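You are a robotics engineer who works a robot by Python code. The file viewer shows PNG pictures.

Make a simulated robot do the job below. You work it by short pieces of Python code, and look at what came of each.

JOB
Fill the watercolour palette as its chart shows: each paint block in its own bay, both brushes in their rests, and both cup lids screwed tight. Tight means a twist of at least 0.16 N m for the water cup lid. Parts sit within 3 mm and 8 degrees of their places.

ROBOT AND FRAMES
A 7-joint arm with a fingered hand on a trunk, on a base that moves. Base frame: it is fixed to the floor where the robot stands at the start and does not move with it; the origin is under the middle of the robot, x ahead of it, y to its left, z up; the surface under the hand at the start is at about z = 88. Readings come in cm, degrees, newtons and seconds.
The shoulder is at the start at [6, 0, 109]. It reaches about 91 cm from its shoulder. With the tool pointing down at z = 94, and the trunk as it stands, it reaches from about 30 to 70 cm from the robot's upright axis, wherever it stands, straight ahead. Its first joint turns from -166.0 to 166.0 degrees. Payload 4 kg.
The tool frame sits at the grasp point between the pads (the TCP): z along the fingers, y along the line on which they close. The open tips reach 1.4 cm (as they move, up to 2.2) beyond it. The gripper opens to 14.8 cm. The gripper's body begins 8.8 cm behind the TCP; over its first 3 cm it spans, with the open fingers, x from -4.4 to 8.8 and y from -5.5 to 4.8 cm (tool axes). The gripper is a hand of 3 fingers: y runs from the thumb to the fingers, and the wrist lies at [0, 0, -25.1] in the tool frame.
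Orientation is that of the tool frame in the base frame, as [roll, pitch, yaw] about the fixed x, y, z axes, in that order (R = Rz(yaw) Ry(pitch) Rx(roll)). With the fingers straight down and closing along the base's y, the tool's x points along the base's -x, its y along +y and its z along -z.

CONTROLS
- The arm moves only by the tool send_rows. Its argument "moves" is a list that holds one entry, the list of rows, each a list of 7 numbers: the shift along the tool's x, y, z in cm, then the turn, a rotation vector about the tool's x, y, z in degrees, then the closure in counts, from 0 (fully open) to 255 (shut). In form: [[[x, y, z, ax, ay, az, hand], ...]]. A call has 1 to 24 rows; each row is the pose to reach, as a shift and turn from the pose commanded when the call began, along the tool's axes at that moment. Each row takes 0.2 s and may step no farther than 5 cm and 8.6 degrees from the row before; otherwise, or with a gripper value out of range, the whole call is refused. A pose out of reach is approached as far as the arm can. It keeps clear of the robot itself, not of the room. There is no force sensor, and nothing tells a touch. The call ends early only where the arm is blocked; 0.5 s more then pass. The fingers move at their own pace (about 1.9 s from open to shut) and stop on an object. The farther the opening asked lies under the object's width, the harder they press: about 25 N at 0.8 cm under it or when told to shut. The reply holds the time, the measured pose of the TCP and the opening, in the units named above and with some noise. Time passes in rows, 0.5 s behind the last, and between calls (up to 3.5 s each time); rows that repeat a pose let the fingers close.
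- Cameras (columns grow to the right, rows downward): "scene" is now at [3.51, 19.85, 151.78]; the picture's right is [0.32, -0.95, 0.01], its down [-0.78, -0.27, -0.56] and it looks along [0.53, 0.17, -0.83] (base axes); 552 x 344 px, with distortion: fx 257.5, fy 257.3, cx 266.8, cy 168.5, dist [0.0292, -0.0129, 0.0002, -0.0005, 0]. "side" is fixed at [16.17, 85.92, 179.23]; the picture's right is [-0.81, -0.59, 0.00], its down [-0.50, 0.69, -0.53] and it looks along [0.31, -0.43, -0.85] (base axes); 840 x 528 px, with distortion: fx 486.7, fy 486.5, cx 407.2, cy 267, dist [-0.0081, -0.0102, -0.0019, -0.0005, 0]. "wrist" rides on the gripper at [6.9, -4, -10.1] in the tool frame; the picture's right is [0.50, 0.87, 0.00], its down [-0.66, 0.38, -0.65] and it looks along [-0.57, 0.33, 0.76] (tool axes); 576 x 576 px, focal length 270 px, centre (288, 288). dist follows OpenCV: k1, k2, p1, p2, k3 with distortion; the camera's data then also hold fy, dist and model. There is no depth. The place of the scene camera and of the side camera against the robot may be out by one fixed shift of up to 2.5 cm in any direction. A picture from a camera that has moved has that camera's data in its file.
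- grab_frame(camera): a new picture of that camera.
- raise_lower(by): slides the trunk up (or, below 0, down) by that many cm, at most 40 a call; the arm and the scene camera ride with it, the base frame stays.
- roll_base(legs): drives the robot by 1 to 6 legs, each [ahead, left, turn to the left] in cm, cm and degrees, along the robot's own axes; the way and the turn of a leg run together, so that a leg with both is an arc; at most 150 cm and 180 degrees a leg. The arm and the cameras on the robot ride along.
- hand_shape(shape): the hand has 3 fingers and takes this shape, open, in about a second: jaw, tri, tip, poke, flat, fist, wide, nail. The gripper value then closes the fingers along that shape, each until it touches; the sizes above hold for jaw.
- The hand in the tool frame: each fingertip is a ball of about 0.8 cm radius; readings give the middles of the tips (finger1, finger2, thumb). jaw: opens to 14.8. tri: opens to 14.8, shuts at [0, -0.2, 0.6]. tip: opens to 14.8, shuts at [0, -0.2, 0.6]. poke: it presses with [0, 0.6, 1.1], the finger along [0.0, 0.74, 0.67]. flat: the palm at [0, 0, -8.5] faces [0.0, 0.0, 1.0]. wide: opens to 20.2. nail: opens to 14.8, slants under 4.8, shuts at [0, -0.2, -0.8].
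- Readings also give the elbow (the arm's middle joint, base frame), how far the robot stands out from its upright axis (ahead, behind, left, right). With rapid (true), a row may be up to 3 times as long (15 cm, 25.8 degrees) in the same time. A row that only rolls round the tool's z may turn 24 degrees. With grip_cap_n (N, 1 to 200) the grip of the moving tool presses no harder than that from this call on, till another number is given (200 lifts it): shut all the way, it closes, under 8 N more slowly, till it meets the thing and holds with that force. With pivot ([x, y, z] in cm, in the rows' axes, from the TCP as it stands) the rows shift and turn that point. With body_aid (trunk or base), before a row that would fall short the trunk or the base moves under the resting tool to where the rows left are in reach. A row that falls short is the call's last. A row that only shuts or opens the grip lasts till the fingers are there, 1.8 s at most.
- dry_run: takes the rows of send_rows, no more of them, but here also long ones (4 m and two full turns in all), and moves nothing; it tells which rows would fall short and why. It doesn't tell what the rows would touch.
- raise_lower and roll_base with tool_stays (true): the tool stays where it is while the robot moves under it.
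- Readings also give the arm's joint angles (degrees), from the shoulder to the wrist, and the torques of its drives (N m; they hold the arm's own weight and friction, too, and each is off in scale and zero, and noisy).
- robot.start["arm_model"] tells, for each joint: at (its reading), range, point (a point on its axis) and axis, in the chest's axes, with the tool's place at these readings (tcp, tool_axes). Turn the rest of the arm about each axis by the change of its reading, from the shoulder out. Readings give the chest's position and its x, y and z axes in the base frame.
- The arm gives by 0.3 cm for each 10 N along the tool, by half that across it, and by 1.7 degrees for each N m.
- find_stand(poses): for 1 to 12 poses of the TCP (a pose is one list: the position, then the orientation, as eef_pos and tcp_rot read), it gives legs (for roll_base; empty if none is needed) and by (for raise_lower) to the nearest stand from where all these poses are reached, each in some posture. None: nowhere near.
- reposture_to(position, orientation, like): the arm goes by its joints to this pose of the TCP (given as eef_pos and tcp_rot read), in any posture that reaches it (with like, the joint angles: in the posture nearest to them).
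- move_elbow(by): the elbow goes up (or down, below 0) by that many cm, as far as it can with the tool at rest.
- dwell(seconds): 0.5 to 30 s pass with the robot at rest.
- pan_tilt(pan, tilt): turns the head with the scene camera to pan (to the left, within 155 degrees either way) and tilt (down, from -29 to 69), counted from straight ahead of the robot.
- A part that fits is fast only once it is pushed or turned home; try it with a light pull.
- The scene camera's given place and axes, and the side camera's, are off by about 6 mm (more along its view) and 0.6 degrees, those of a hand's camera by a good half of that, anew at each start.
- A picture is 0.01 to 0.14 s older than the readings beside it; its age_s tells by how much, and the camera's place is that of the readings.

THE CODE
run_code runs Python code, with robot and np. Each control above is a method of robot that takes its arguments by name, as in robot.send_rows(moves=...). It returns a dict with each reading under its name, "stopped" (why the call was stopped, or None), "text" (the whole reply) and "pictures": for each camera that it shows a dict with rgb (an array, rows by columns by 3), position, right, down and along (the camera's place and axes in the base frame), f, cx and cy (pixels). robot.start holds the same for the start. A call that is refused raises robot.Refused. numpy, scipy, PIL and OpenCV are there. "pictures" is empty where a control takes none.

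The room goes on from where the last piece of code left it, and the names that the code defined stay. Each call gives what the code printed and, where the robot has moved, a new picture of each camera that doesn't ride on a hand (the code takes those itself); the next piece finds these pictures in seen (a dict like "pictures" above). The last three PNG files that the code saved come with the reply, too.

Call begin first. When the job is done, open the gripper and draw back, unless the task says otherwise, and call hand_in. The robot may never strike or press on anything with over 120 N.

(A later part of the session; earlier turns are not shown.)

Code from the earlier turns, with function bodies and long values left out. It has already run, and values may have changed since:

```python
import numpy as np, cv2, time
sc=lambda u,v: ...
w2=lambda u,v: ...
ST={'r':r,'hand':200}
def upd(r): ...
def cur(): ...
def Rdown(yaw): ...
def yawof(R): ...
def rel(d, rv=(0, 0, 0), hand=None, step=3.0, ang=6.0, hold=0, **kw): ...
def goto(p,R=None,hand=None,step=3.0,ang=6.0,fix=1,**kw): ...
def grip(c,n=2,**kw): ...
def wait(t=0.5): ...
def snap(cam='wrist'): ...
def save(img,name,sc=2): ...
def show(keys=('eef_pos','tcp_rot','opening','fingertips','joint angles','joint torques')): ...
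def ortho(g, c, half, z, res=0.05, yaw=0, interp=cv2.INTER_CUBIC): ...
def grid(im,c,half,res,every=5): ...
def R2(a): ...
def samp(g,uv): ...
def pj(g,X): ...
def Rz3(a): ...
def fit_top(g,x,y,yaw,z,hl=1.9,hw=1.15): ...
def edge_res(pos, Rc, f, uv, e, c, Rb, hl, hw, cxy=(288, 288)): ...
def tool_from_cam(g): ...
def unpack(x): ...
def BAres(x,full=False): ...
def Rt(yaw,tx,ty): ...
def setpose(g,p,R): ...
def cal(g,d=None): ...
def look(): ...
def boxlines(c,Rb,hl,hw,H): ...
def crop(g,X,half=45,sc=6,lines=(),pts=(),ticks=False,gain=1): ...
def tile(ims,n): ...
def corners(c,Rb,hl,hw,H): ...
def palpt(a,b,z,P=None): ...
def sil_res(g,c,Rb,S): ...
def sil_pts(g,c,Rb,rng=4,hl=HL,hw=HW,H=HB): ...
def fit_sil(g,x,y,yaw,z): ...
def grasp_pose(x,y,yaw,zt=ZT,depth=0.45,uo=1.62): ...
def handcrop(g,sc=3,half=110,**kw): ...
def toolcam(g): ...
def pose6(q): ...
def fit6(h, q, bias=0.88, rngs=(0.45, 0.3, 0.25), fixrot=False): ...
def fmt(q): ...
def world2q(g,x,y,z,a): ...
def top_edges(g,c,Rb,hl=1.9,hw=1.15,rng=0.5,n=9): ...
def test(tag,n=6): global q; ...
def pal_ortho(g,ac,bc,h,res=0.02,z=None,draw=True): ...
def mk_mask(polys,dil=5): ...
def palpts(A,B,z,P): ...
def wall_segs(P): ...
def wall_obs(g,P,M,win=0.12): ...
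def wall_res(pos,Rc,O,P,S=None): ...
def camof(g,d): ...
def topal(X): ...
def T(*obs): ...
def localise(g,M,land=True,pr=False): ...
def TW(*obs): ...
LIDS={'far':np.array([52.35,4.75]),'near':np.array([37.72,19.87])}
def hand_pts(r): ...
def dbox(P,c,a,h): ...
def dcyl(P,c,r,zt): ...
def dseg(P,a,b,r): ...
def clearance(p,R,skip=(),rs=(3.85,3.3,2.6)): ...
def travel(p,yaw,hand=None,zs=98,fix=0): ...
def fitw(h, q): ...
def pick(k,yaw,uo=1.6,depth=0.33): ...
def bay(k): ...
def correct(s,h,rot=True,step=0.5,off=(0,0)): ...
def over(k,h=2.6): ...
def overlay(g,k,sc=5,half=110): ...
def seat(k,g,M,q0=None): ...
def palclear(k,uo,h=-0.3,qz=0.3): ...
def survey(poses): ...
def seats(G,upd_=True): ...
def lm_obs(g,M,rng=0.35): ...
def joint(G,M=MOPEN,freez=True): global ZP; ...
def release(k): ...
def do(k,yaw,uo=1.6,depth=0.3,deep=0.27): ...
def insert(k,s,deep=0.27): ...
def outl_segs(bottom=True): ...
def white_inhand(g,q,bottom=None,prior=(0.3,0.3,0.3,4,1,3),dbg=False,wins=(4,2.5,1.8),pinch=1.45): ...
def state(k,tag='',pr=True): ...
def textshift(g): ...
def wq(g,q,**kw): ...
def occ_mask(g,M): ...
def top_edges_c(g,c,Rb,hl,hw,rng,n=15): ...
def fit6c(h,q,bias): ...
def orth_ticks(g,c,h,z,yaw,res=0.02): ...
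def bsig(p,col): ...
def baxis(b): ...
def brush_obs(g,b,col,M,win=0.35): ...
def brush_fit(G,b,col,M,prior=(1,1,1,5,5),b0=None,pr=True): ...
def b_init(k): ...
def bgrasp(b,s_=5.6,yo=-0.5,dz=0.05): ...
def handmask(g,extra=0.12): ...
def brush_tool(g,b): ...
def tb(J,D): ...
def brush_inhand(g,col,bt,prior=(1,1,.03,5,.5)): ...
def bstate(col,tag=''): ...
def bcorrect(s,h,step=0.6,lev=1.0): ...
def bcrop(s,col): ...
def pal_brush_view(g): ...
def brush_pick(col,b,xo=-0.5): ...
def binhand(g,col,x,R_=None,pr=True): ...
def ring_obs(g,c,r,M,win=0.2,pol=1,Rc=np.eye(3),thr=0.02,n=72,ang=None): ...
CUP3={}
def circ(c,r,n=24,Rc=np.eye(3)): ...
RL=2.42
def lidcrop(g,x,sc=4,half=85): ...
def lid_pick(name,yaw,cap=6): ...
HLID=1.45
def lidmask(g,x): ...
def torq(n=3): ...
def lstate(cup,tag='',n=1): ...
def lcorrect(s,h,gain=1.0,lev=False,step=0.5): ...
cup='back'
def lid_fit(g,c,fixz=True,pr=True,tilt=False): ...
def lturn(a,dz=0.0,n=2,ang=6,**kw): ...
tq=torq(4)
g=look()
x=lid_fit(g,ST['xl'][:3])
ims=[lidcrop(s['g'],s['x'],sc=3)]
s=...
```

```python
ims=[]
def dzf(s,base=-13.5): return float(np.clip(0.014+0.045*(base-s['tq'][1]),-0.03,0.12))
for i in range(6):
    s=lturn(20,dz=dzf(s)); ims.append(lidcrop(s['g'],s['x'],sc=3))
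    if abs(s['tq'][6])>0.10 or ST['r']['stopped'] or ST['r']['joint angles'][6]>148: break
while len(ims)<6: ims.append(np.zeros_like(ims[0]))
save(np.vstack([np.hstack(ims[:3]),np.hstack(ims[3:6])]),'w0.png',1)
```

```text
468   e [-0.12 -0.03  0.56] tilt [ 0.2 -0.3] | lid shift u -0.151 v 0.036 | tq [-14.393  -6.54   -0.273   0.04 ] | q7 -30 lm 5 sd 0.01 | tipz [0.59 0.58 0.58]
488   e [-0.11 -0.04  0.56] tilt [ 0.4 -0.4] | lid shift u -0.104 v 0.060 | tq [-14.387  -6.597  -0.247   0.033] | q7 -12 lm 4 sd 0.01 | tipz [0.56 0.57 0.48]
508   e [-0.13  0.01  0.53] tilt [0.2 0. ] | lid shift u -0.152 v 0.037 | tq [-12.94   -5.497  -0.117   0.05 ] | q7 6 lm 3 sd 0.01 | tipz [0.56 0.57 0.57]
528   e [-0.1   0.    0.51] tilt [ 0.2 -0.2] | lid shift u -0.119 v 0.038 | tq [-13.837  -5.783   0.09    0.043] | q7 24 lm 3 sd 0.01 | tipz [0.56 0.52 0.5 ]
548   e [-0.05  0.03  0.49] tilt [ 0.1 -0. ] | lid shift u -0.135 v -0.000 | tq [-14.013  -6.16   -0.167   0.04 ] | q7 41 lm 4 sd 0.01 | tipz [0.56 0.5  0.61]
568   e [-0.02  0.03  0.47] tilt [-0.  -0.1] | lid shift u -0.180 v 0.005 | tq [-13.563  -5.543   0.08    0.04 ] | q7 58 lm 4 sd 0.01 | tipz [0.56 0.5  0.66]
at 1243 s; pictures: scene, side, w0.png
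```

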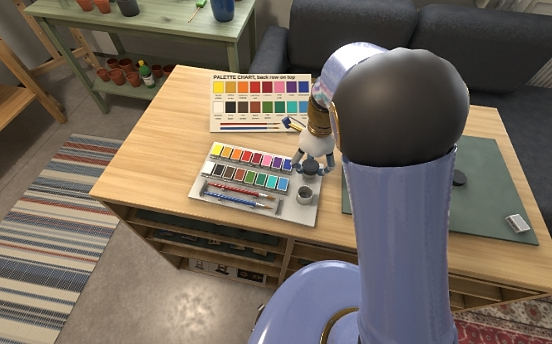

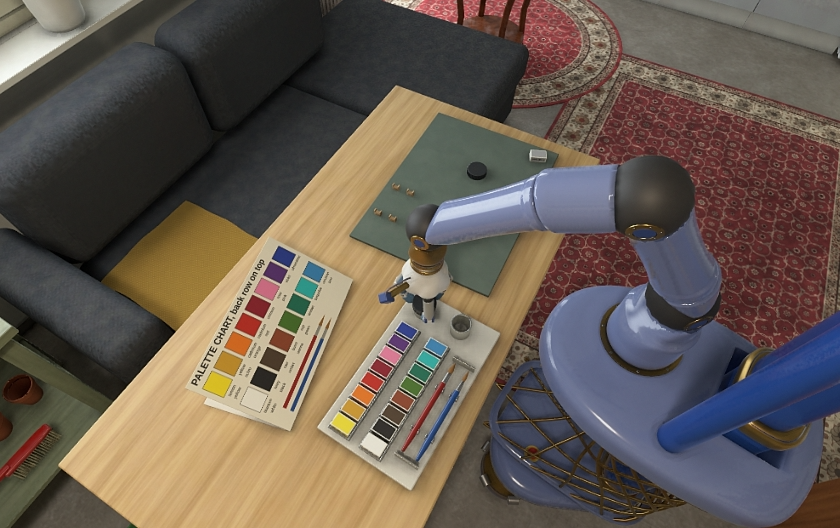

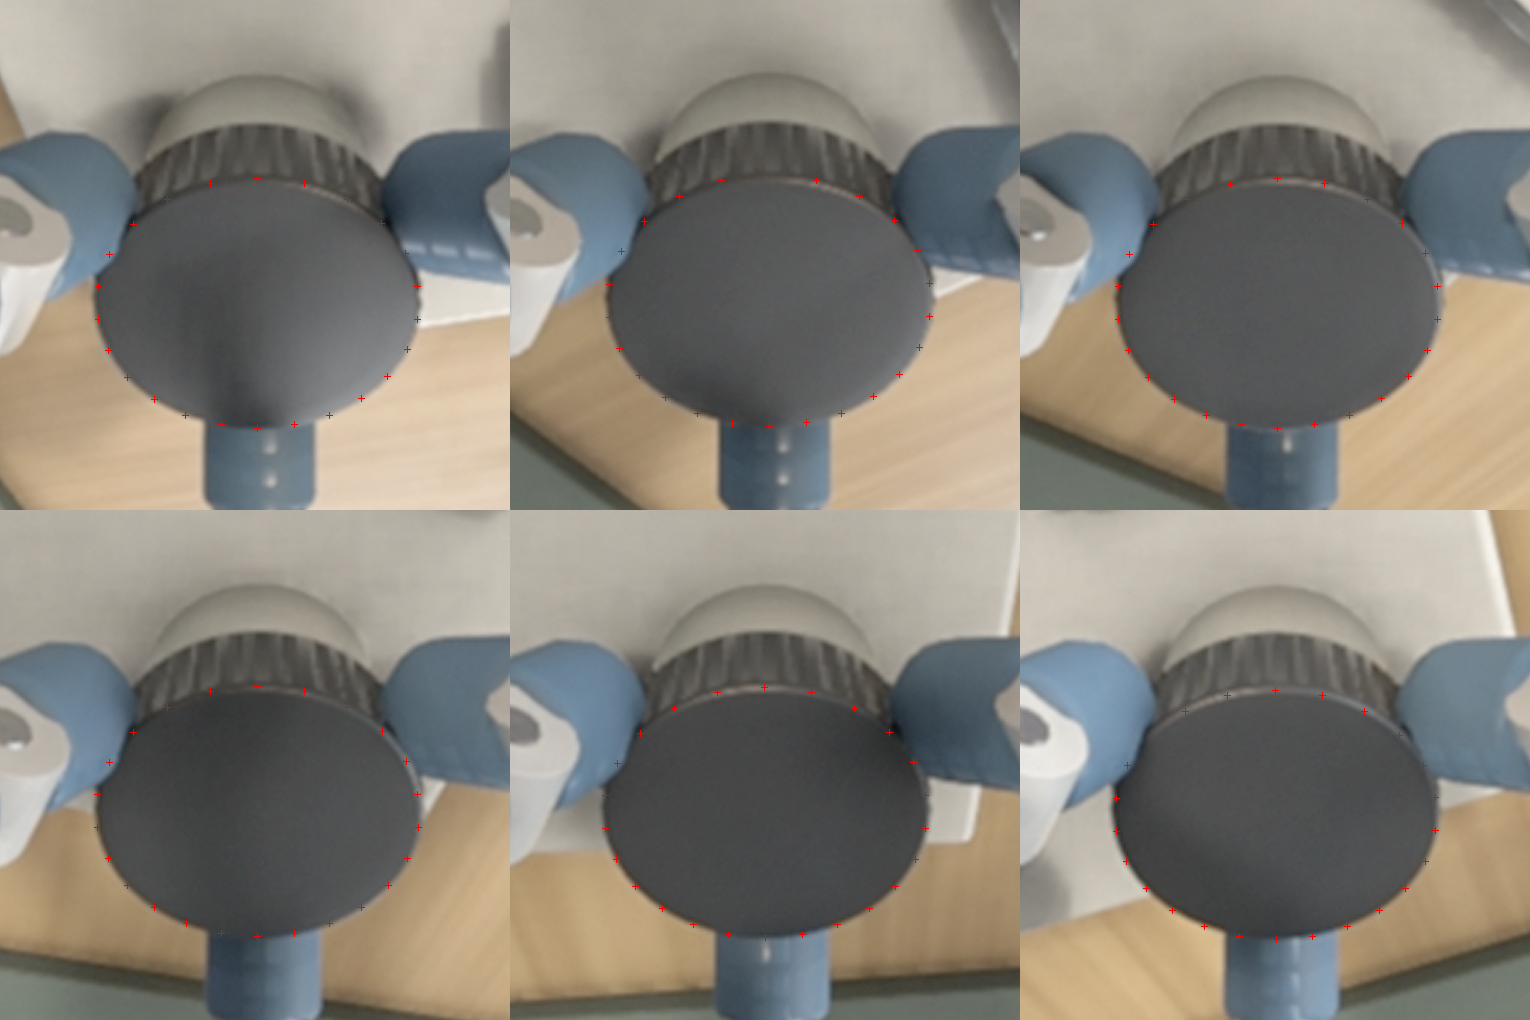

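```python
ims=[]
for i in range(6):
    s=lturn(18,dz=dzf(s,-13.2)); ims.append(lidcrop(s['g'],s['x'],sc=3))
    if abs(s['tq'][6])>0.10 or ST['r']['stopped'] or ST['r']['joint angles'][6]>148: break
while len(ims)<6: ims.append(np.zeros_like(ims[0]))
save(np.vstack([np.hstack(ims[:3]),np.hstack(ims[3:6])]),'w0.png',1)
```

```text
586   e [-0.02  0.02  0.5 ] tilt [ 0.2 -0.1] | lid shift u -0.145 v 0.026 | tq [-13.207  -4.773   0.627   0.067] | q7 74 lm 4 sd 0.01 | tipz [0.56 0.47 0.49]
604   e [0.01 0.04 0.44] tilt [ 0.1 -0.5] | lid shift u -0.200 v 0.025 | tq [-12.617  -4.17    0.643   0.03 ] | q7 90 lm 4 sd 0.02 | tipz [0.49 0.47 0.48]
622   e [-0.03 -0.01  0.43] tilt [ 0.3 -0.3] | lid shift u -0.119 v -0.001 | tq [-12.743  -4.36    0.7     0.06 ] | q7 106 lm 5 sd 0.02 | tipz [0.64 0.47 0.44]
640   e [-0.07 -0.02  0.4 ] tilt [ 0.3 -0.3] | lid shift u -0.113 v -0.015 | tq [-13.287  -4.807   0.637   0.057] | q7 121 lm 5 sd 0.02 | tipz [0.44 0.47 0.58]
658   e [-0.04 -0.03  0.37] tilt [ 0.3 -0.4] | lid shift u -0.121 v -0.035 | tq [-12.48   -4.177   0.703   0.037] | q7 137 lm 5 sd 0.03 | tipz [0.44 0.47 0.5 ]
676   e [-0.02 -0.04  0.4 ] tilt [ 0.  -0.2] | lid shift u -0.084 v -0.010 | tq [-13.237  -5.493   0.36    0.057] | q7 151 lm 5 sd 0.04 | tipz [0.65 0.55 0.64]
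at 1259 s; pictures: scene, side, w0.png
```

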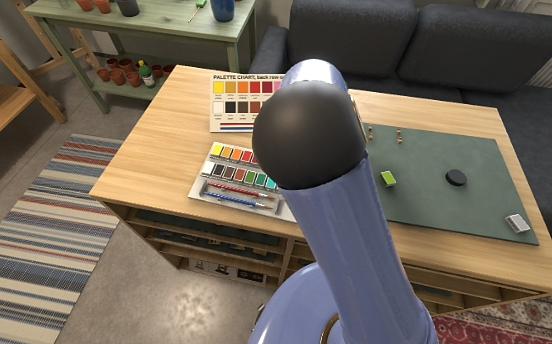

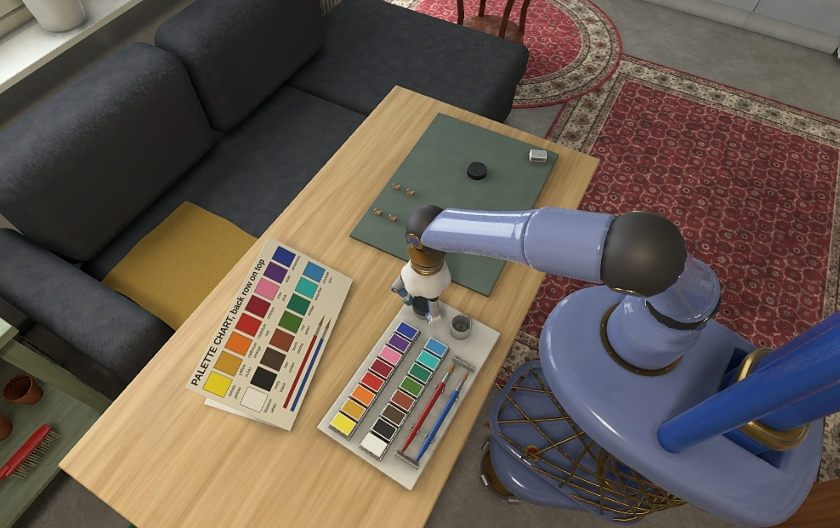

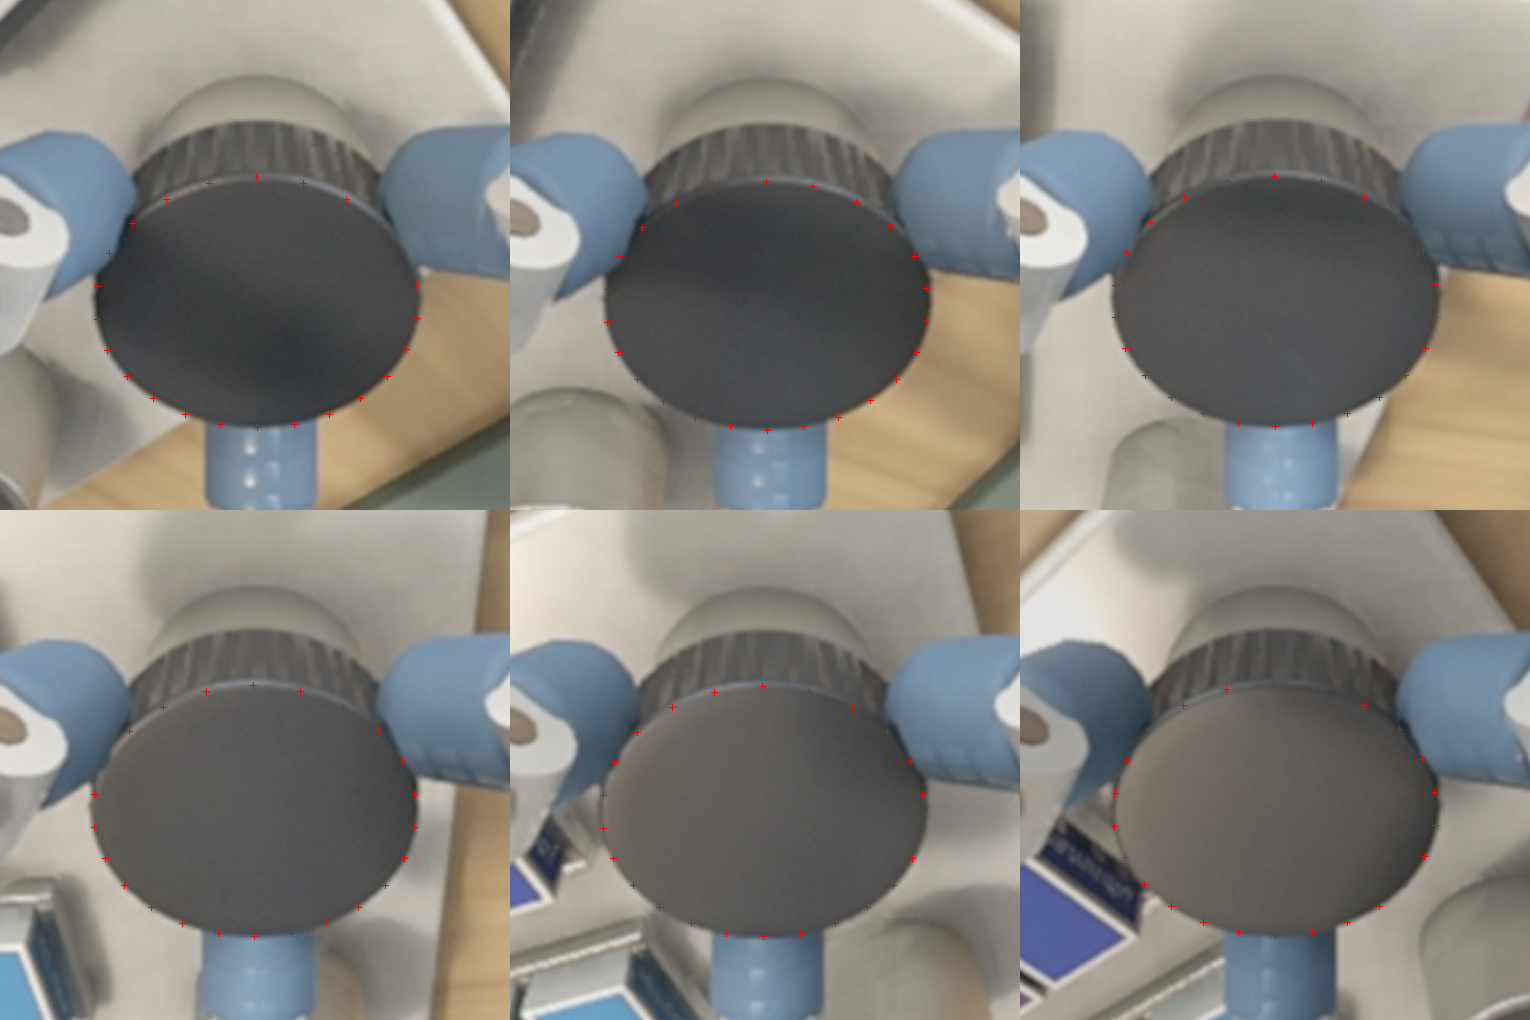

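```python
def regrasp(h,cap=10,back=330):
    grip(150,n=3); wait(0.5)
    n=int(np.ceil(back/115))
    for i in range(n):
        r=rel([0,0,0],[0,0,-back/n],ang=10); ST['yaw']+=back/n; assert not r['stopped']
    s=lstate(cup,'open',2)
    for it in range(2):
        if np.linalg.norm(s['e']-[0,0,h])>0.085: lcorrect(s,h,gain=0.9); s=lstate(cup,'cent',1)
    grip(192,n=3,grip_cap_n=cap); s=lstate(cup,'grip',3); return s
s=regrasp(0.42)
ims=[lidcrop(s['g'],s['x'],sc=3)]
for i in range(5):
    s=lturn(18,dz=dzf(s,-13.3)); ims.append(lidcrop(s['g'],s['x'],sc=3))
    if abs(s['tq'][6])>0.10 or ST['r']['stopped'] or ST['r']['joint angles'][6]>148: break
while len(ims)<6: ims.append(np.zeros_like(ims[0]))
save(np.vstack([np.hstack(ims[:3]),np.hstack(ims[3:6])]),'w0.png',1)
```

```text
open  e [-0.02  0.04  0.38] tilt [ 0.2 -0.3] | lid shift u -0.105 v 0.016 | tq [-13.46   -5.767  -0.043   0.027] | q7 -138 lm 5 sd 0.03 | tipz [0.6  0.7  0.56]
grip  e [-0.05  0.05  0.33] tilt [ 0.2 -0.3] | lid shift u -0.133 v -0.006 | tq [-13.388  -5.22    0.235   0.028] | q7 -138 lm 5 sd 0.03 | tipz [0.56 0.48 0.49]
694   e [-0.01  0.03  0.33] tilt [ 0.2 -0.3] | lid shift u -0.125 v 0.048 | tq [-13.91   -6.36   -0.27    0.047] | q7 -122 lm 4 sd 0.03 | tipz [0.59 0.48 0.49]
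712   e [-0.04 -0.    0.32] tilt [ 0.4 -0.3] | lid shift u -0.141 v 0.033 | tq [-12.24   -4.347   0.307   0.033] | q7 -106 lm 6 sd 0.04 | tipz [0.59 0.47 0.49]
730   e [-0.01  0.04  0.3 ] tilt [ 0.2 -0.3] | lid shift u -0.083 v 0.028 | tq [-14.077  -6.5    -0.273   0.013] | q7 -90 lm 4 sd 0.04 | tipz [0.59 0.47 0.49]
748   e [0.   0.01 0.26] tilt [ 0.1 -0.1] | lid shift u -0.111 v 0.020 | tq [-12.917  -5.49   -0.13    0.037] | q7 -74 lm 7 sd 0.02 | tipz [0.59 0.52 0.49]
766   e [-0.01  0.03  0.26] tilt [ 0.3 -0.4] | lid shift u -0.094 v -0.021 | tq [-14.05   -6.327  -0.203   0.027] | q7 -57 lm 5 sd 0.02 | tipz [0.59 0.48 0.56]
at 1288 s; pictures: scene, side, w0.png
```

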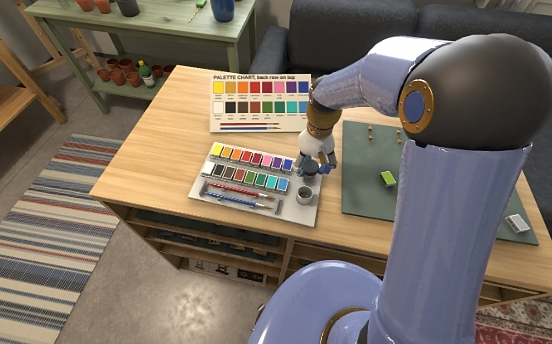

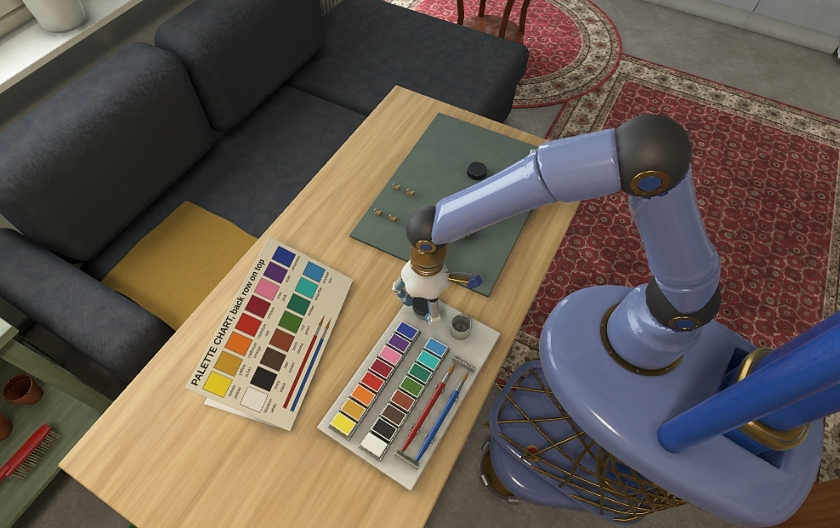

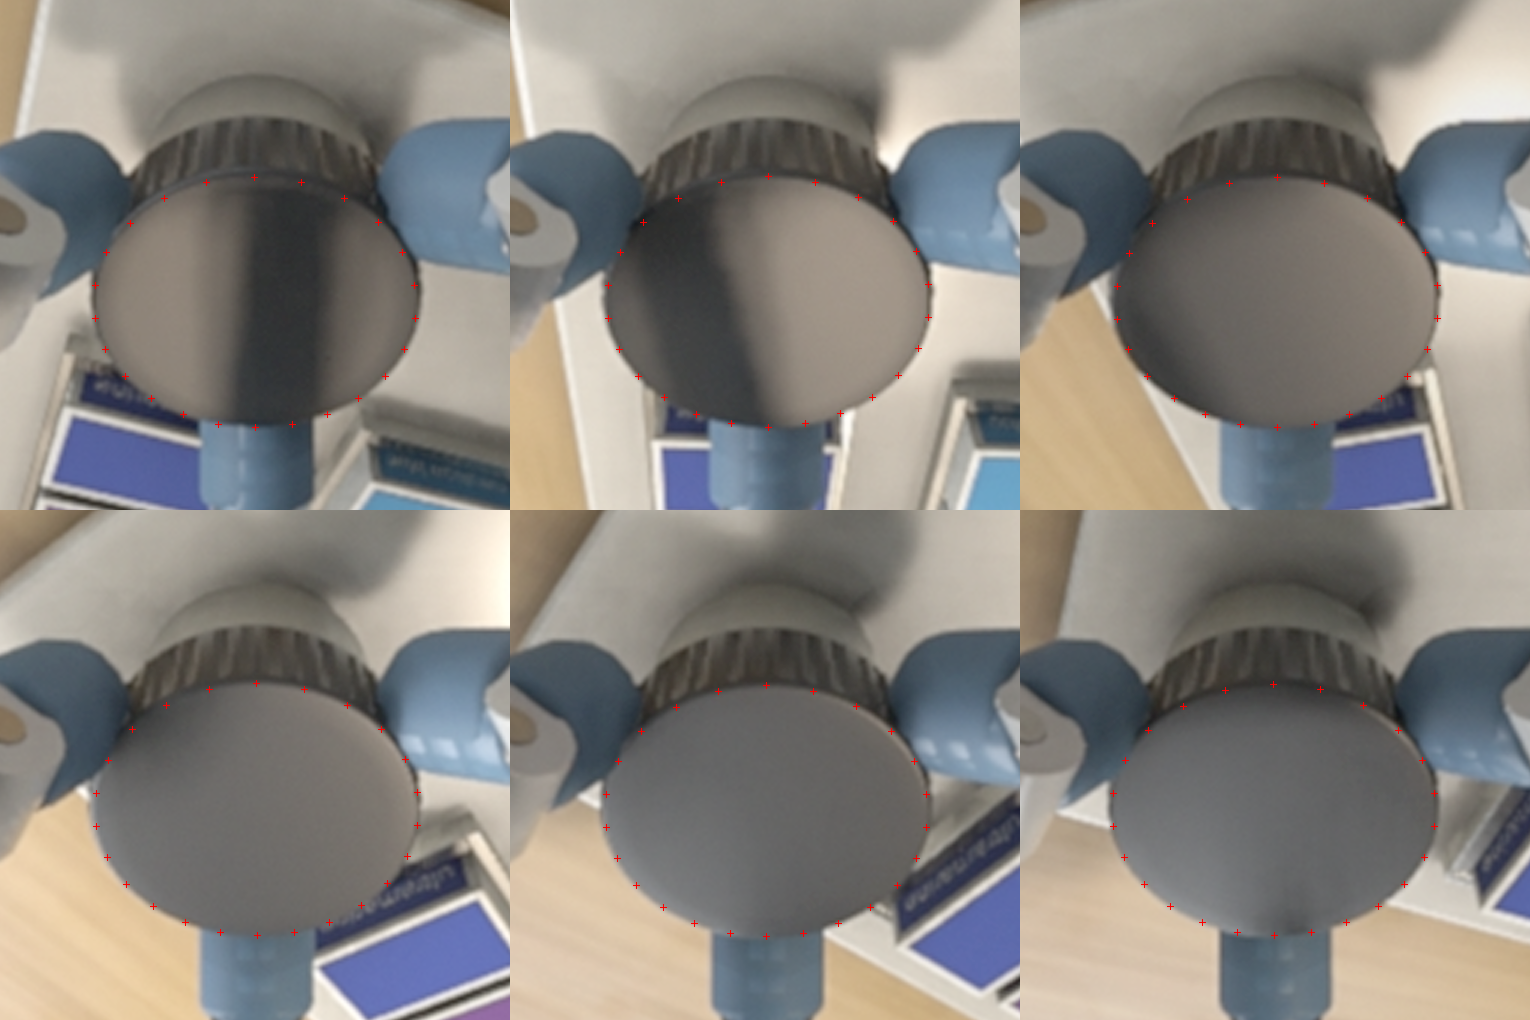

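```python
ims=[]
for i in range(12):
    s=lturn(14,dz=dzf(s,-13.3)-0.003); ims.append(lidcrop(s['g'],s['x'],sc=3))
    if abs(s['tq'][6])>0.085 or ST['r']['stopped'] or ST['r']['joint angles'][6]>148: break
ims=ims[-6:]
while len(ims)<6: ims.append(np.zeros_like(ims[0]))
save(np.vstack([np.hstack(ims[:3]),np.hstack(ims[3:6])]),'w0.png',1)
```

```text
780   e [0.01 0.   0.29] tilt [ 0.3 -0.3] | lid shift u -0.061 v -0.022 | tq [-14.157  -6.517  -0.333   0.04 ] | q7 -46 lm 4 sd 0.02 | tipz [0.59 0.52 0.56]
794   e [-0.03  0.01  0.26] tilt [ 0.3 -0.1] | lid shift u -0.156 v -0.014 | tq [-13.097  -5.023   0.23    0.043] | q7 -33 lm 4 sd 0.02 | tipz [0.62 0.55 0.53]
808   e [-0.02  0.02  0.21] tilt [ 0.  -0.4] | lid shift u -0.134 v -0.017 | tq [-13.017  -5.43   -0.02    0.053] | q7 -21 lm 5 sd 0.01 | tipz [0.62 0.55 0.72]
822   e [-0.03 -0.    0.2 ] tilt [-0.  -0.2] | lid shift u -0.118 v -0.019 | tq [-13.223  -5.557  -0.027   0.057] | q7 -8 lm 3 sd 0.01 | tipz [0.62 0.42 0.42]
836   e [-0.08 -0.01  0.2 ] tilt [ 0.2 -0.2] | lid shift u -0.157 v 0.001 | tq [-13.227  -5.423   0.1     0.057] | q7 4 lm 3 sd 0.01 | tipz [0.62 0.42 0.42]
850   e [-0.07 -0.02  0.17] tilt [ 0.3 -0.2] | lid shift u -0.149 v 0.025 | tq [-13.217  -5.817  -0.18    0.047] | q7 16 lm 3 sd 0.01 | tipz [0.63 0.42 0.42]
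864   e [-0.07 -0.05  0.21] tilt [ 0.2 -0.2] | lid shift u -0.113 v 0.028 | tq [-13.76   -6.043  -0.043   0.053] | q7 29 lm 3 sd 0.01 | tipz [0.62 0.42 0.64]
878   e [-0.09  0.01  0.14] tilt [ 0.3 -0.1] | lid shift u -0.191 v 0.040 | tq [-12.797  -5.347  -0.117   0.093] | q7 41 lm 4 sd 0.01 | tipz [0.54 0.42 0.5 ]
at 1309 s; pictures: scene, side, w0.png
```

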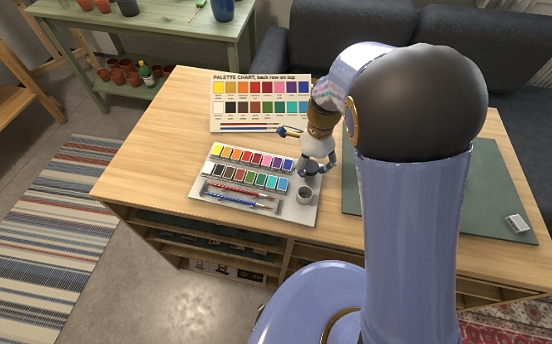

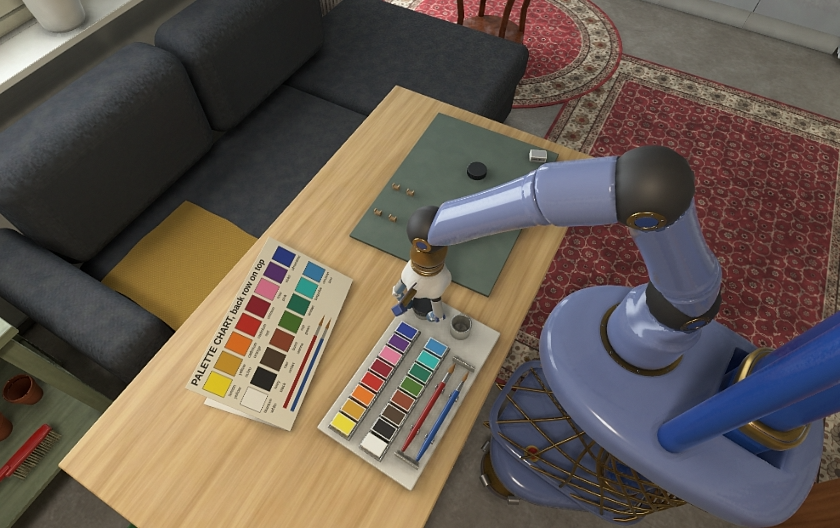

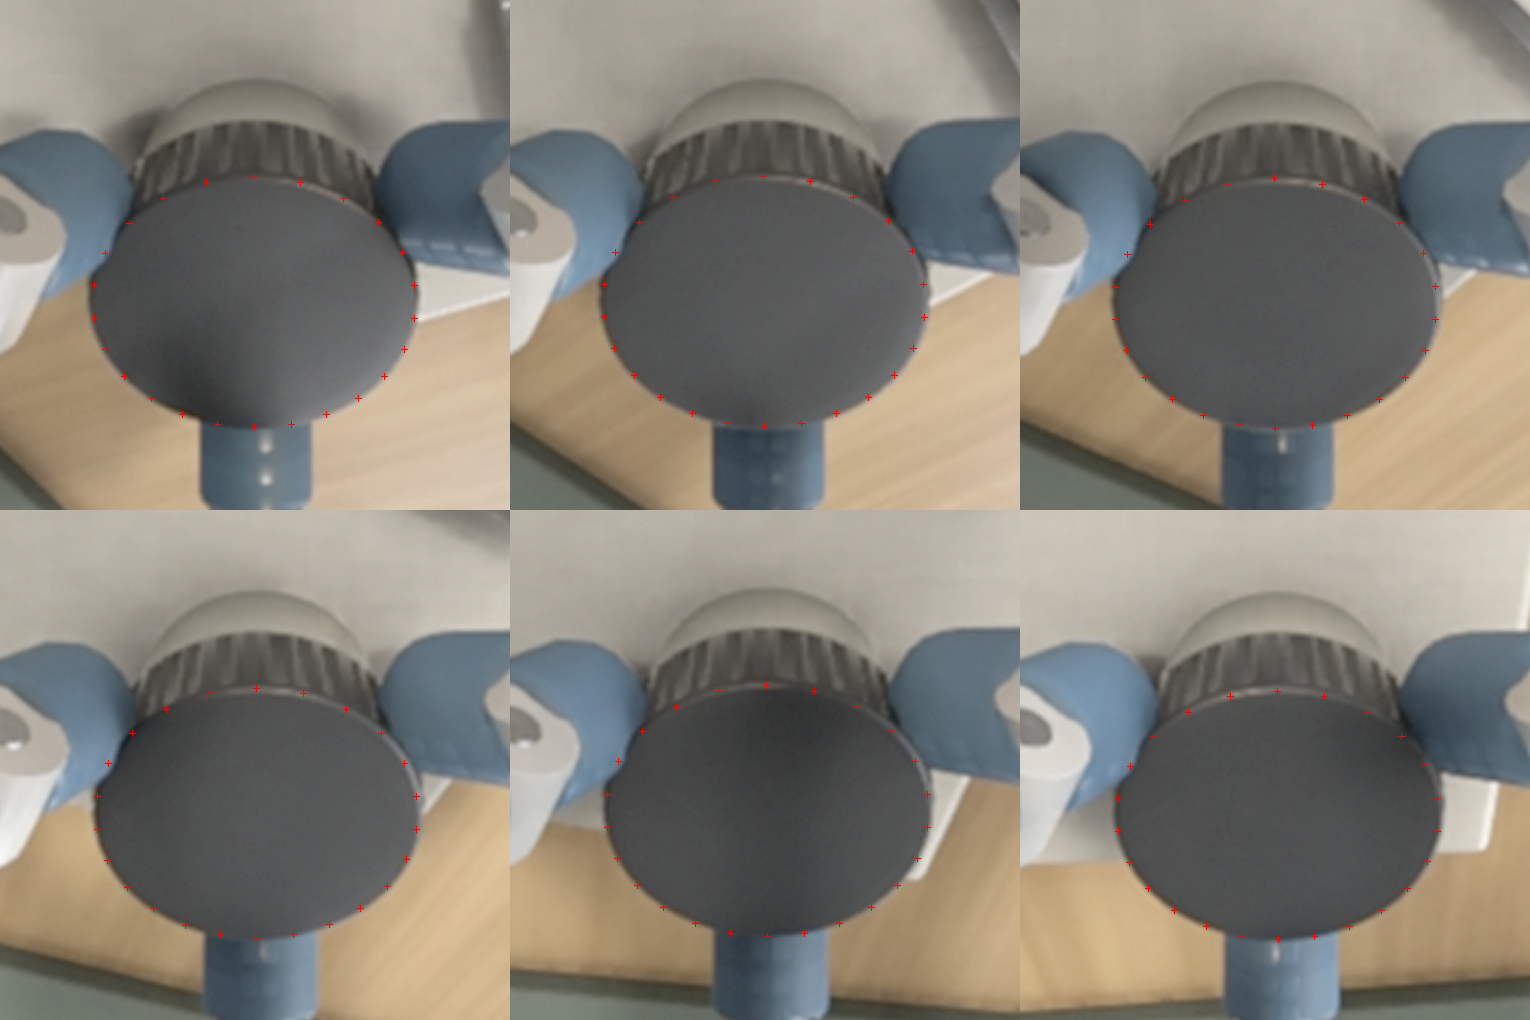

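```python
def ribstrip(s):
    h=toolcam(s['g']); x=s['x']; a0=np.degrees(np.arctan2(h['position'][1],h['position'][0]))
    A=np.radians(a0+np.linspace(-50,50,600)); Z=np.linspace(1.3,0.15,60)
    P=np.stack([np.broadcast_to(x[0]+RL*np.cos(A),(60,600)),np.broadcast_to(x[1]+RL*np.sin(A),(60,600)),np.broadcast_to(Z[:,None],(60,600))],-1)
    uv=pj(h,P.reshape(-1,3)).reshape(60,600,2).astype(np.float32)
    im=cv2.remap(s['g']['rgb'],uv[...,0],uv[...,1],cv2.INTER_CUBIC); return (255*np.clip(im/255.*2.5,0,1)).astype(np.uint8)
strips=[ribstrip(s)]
for i in range(6):
    s=lturn(4,dz=0,n=3); strips.append(ribstrip(s)); print('     loc d',s['g']['loc']['d'].round(2))
    if abs(s['tq'][6])>0.26 or ST['r']['stopped']: break
save(np.vstack(strips),'w0.png',2)
```

```text
882   e [-0.1   0.01  0.16] tilt [ 0.3 -0.1] | lid shift u -0.168 v 0.061 | tq [-12.93   -5.632  -0.19    0.13 ] | q7 45 lm 4 sd 0.01 | tipz [0.6  0.53 0.63]
     loc d [-0.01 -0.07  0.04 -0.01 -0.03 -0.03]
886   e [-0.1  -0.01  0.17] tilt [ 0.1 -0.1] | lid shift u -0.119 v 0.064 | tq [-12.737  -5.362  -0.205   0.18 ] | q7 47 lm 4 sd 0.01 | tipz [0.62 0.45 0.63]
     loc d [ 0.03 -0.12  0.03 -0.01 -0.03 -0.03]
890   e [-0.1  -0.01  0.17] tilt [ 0.2 -0.1] | lid shift u -0.110 v 0.066 | tq [-12.76   -5.29   -0.182   0.218] | q7 51 lm 4 sd 0.01 | tipz [0.62 0.45 0.63]
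     loc d [ 0.04 -0.05  0.03 -0.02 -0.03 -0.11]
894   e [-0.1  -0.01  0.18] tilt [ 0.3 -0.1] | lid shift u -0.119 v 0.069 | tq [-12.855  -5.375  -0.202   0.255] | q7 54 lm 4 sd 0.01 | tipz [0.58 0.45 0.63]
     loc d [ 0.03  0.04 -0.02 -0.02 -0.04 -0.03]
898   e [-0.09 -0.02  0.18] tilt [ 0.4 -0.1] | lid shift u -0.103 v 0.052 | tq [-12.592  -5.15   -0.15    0.308] | q7 58 lm 4 sd 0.01 | tipz [0.61 0.62 0.53]
     loc d [-0.03 -0.07  0.06 -0.01 -0.01  0.  ]
at 1322 s; pictures: scene, side, w0.png
```

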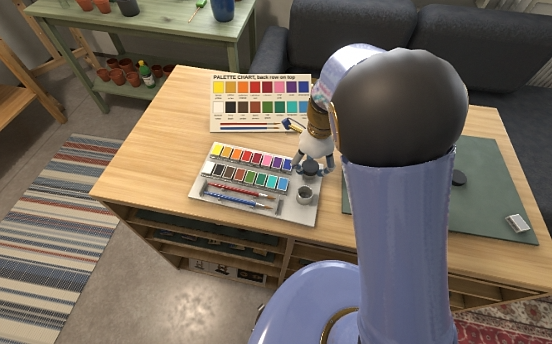

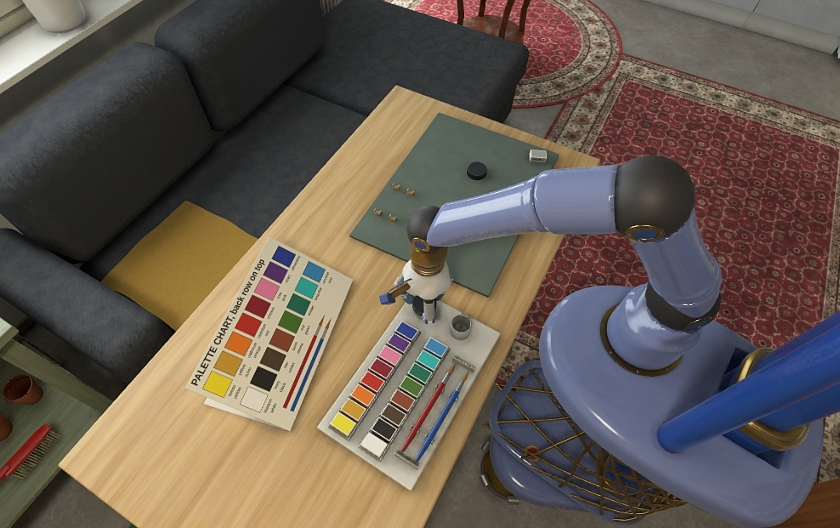

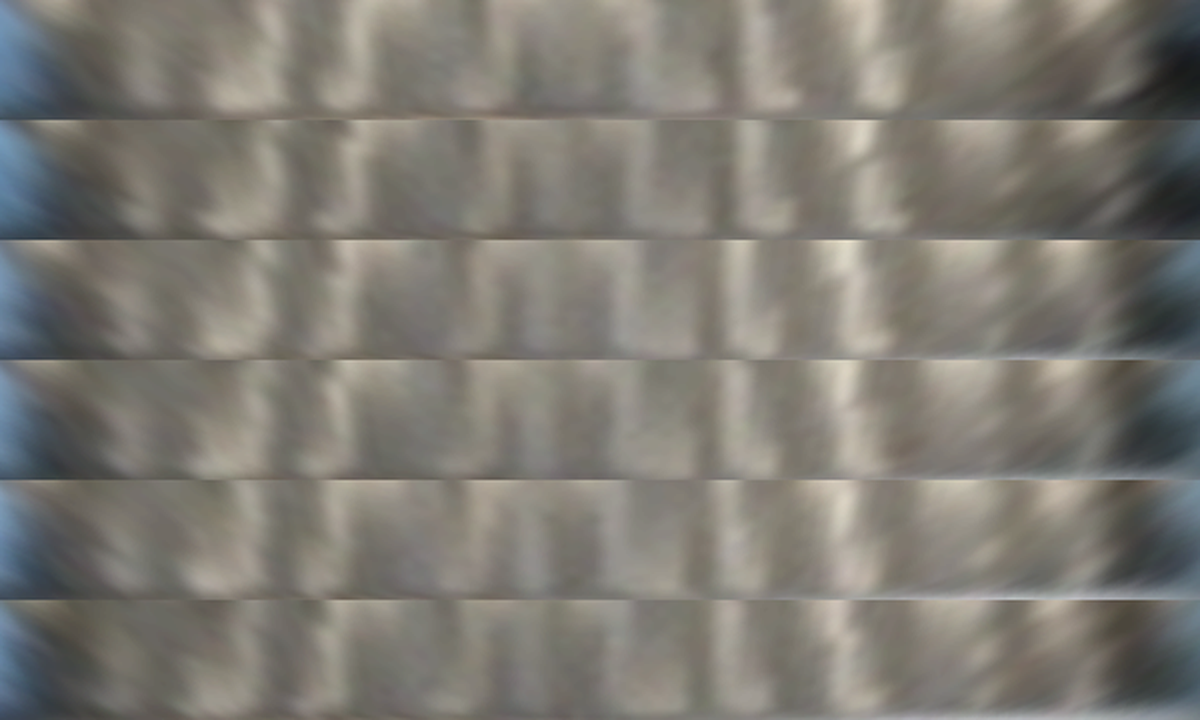

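```python
t1=torq(6); grip(150,n=3); wait(0.5); t0=torq(6); print('held',t1.round(3),'\nfree',t0.round(3),'net',round(t1[6]-t0[6],3))
s=lstate(cup,'open',1); im1=lidcrop(s['g'],s['x'])
rel([0,0,-5],step=1.5); g=look(); save(g['rgb'],'w1.png',2); save(im1,'w0.png',1)
print(ST['yaw'],ST['r']['joint angles'],cur()[0],LIDS)
```

```text
held [  0.63  -12.553  -3.592  -5.033  -0.085  -0.117   0.303] 
free [ -0.3   -13.313  -2.707  -5.675   0.015  -0.053   0.018] net 0.285
open  e [-0.07 -0.06  0.13] tilt [ 0.4 -0.2] | lid shift u -0.126 v 0.020 | tq [-13.305  -5.65   -0.045   0.01 ] | q7 58 lm 4 sd 0.01 | tipz [0.64 0.61 0.57]
-138.0 [-51.3, 22.8, -30.8, 106.7, 14.8, 54.2, 61.3] [40.66 45.04 97.81] {'far': array([52.35,  4.75])}
at 1333 s; pictures: scene, side, w1.png, w0.png
```

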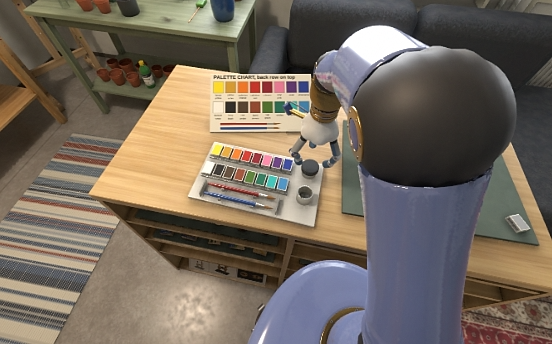

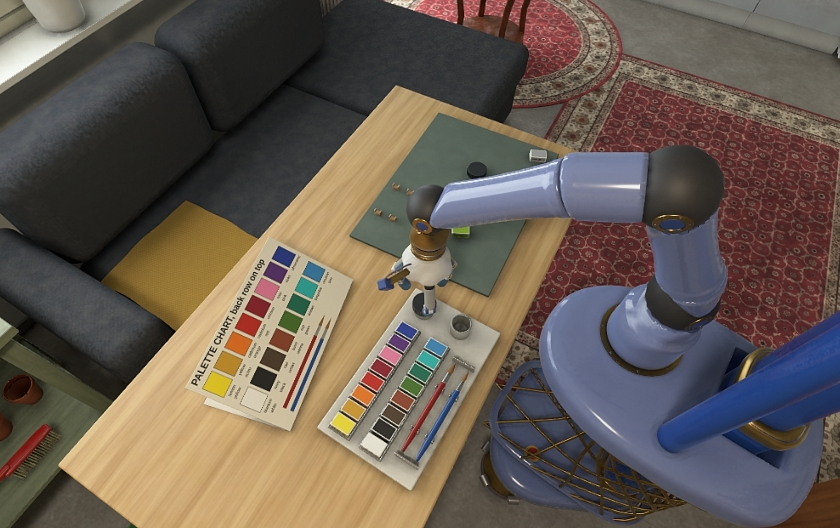

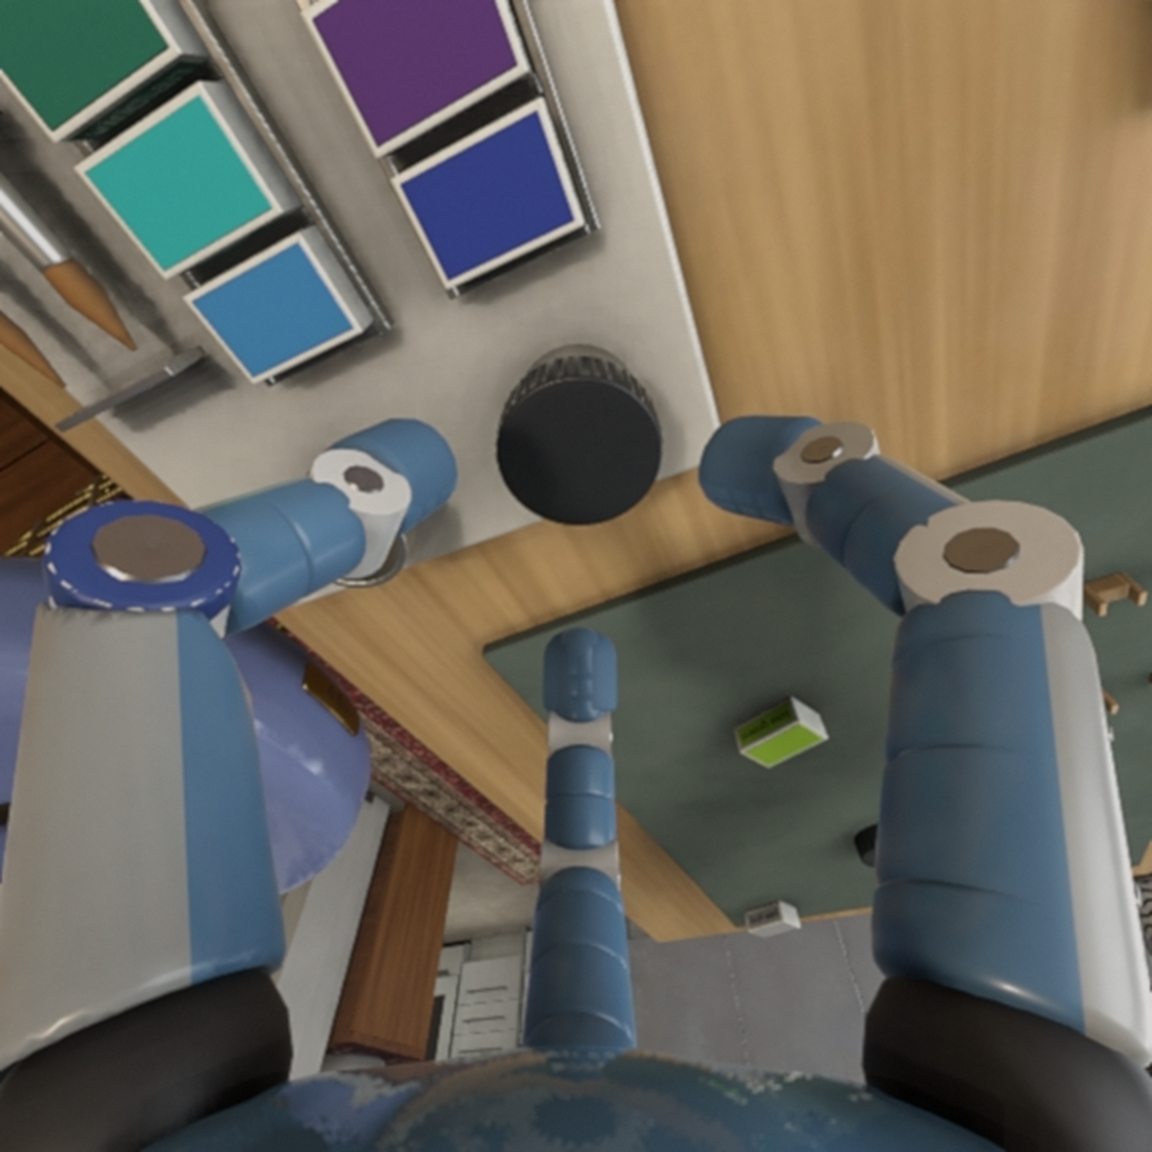

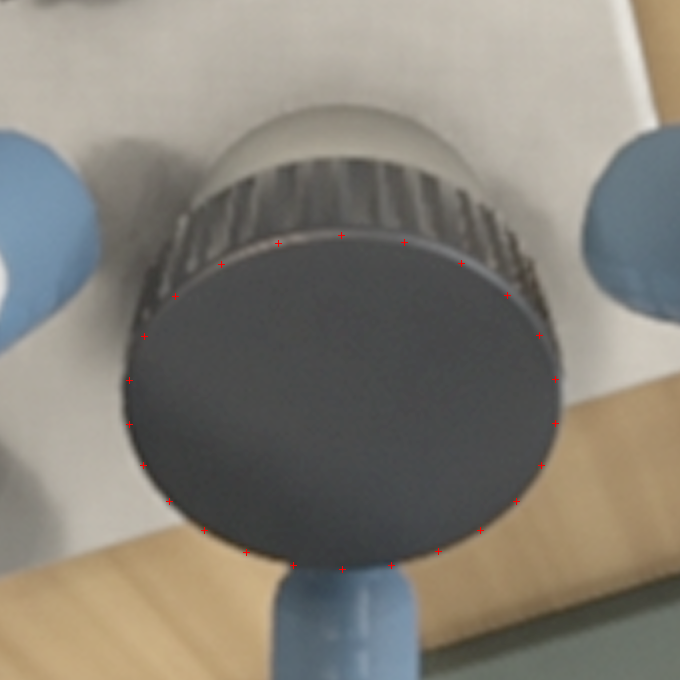

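```python
xl,ims=lid_pick('far',0); ST['xl']=xl; cup='front'
save(np.hstack(ims),'w0.png',1); print(xl,ST['r']['joint angles'])
```

```text
(np.float64(7.94), 'brushblue')
lid in tool [ 0.09  -0.226  2.741  0.     0.   ] 71 0.029
lid in tool [0.012 0.035 0.012 0.    0.   ] 63 0.022
lid in tool [-0.07  -0.031  0.12   0.     0.   ] 64 0.035
lid in tool [-0.119  0.072  0.12   0.     0.   ] 43 0.05
{'opening': 4.49, 'fingertips': [[2.59, 1.52, 0.49], [-2.6, 1.42, 0.63], [0.01, -2.94, 0.67]], 'joint torques': [-0.33, -18.44, -1.59, -6.38, -0.02, -0.04, 0.02]}
lid in tool [-0.129  0.086  0.12   0.     0.   ] 42 0.039
lid in tool [-0.13   0.086  0.12   0.     0.   ] 42 0.04
{'opening': 4.48, 'fingertips': [[2.59, 1.52, 0.49], [-2.6, 1.42, 0.63], [0.01, -2.94, 0.67]]}
[-0.129  0.086  0.12   0.     0.   ] [18.5, 42.8, -6.7, 78.1, 6.1, 60.0, -117.1]
at 1347 s; pictures: scene, side, w0.png
```

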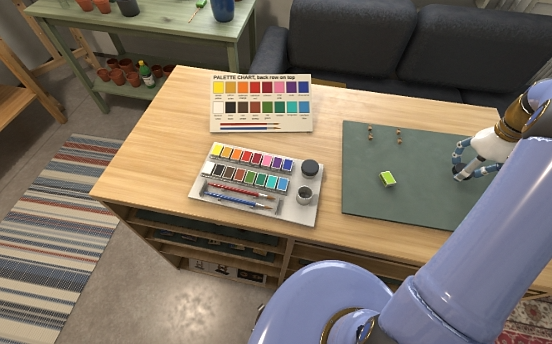

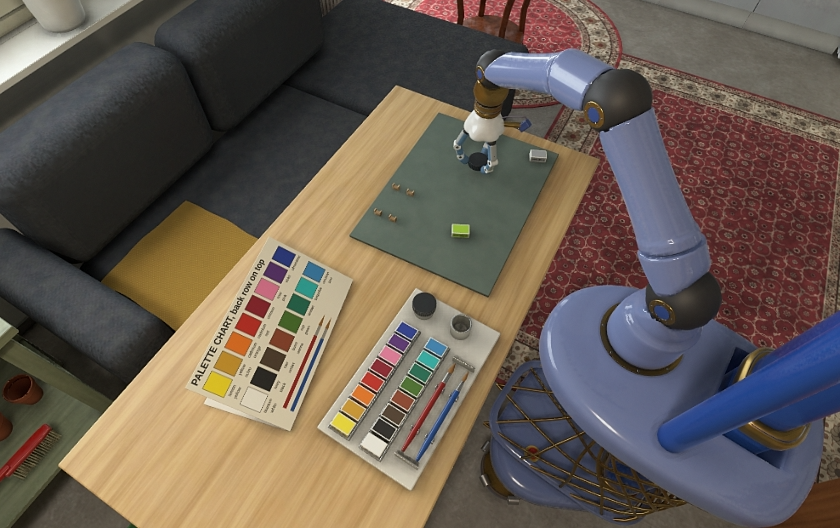

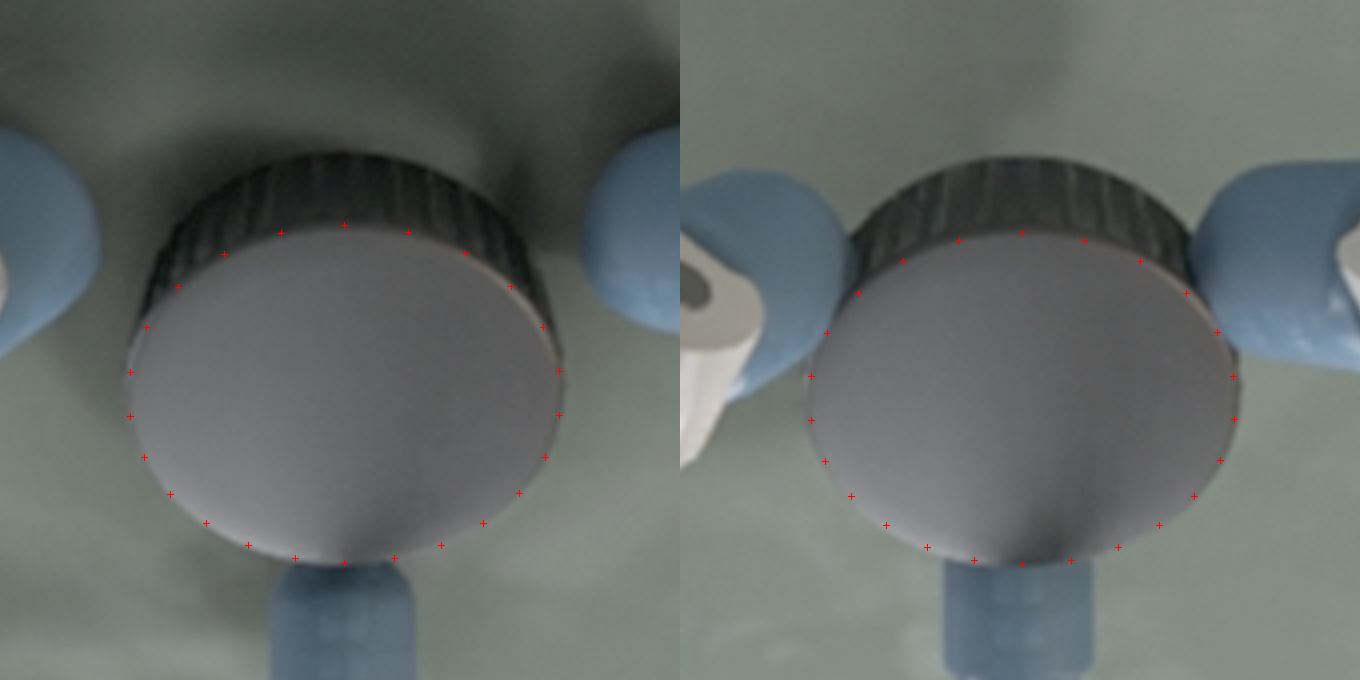

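```python
g=look()
for z in (0.05,0,-0.05,-0.1): x=lid_fit(g,[0,0,z])
ST['xl']=lid_fit(g,[0,0,-0.05])
travel(CUP3['front']+[0,0,HLID+2],95,zs=99)
s=lstate(cup,'over',3); print(ST['r']['joint angles'])
save(s['g']['rgb'],'w1.png',2)
```

```text
lid in tool [-0.088  0.057  0.05   0.     0.   ] 42 0.03
lid in tool [-0.059  0.038  0.     0.     0.   ] 42 0.021
lid in tool [-0.027  0.017 -0.05   0.     0.   ] 42 0.02
lid in tool [ 0.008 -0.002 -0.1    0.     0.   ] 42 0.015
lid in tool [-0.027  0.017 -0.05   0.     0.   ] 42 0.02
over  e [-0.12  0.07  3.49] tilt [-0.1  0.2] | lid shift u 0.044 v -0.040 | tq [-9.733 -5.822 -0.048  0.02 ] | q7 -149 lm 3 sd 0.03 | tipz [0.51 0.48 0.67]
[-10.0, 11.6, 23.0, 124.2, -4.8, 45.1, -149.2]
at 1355 s; pictures: scene, side, w1.png
```

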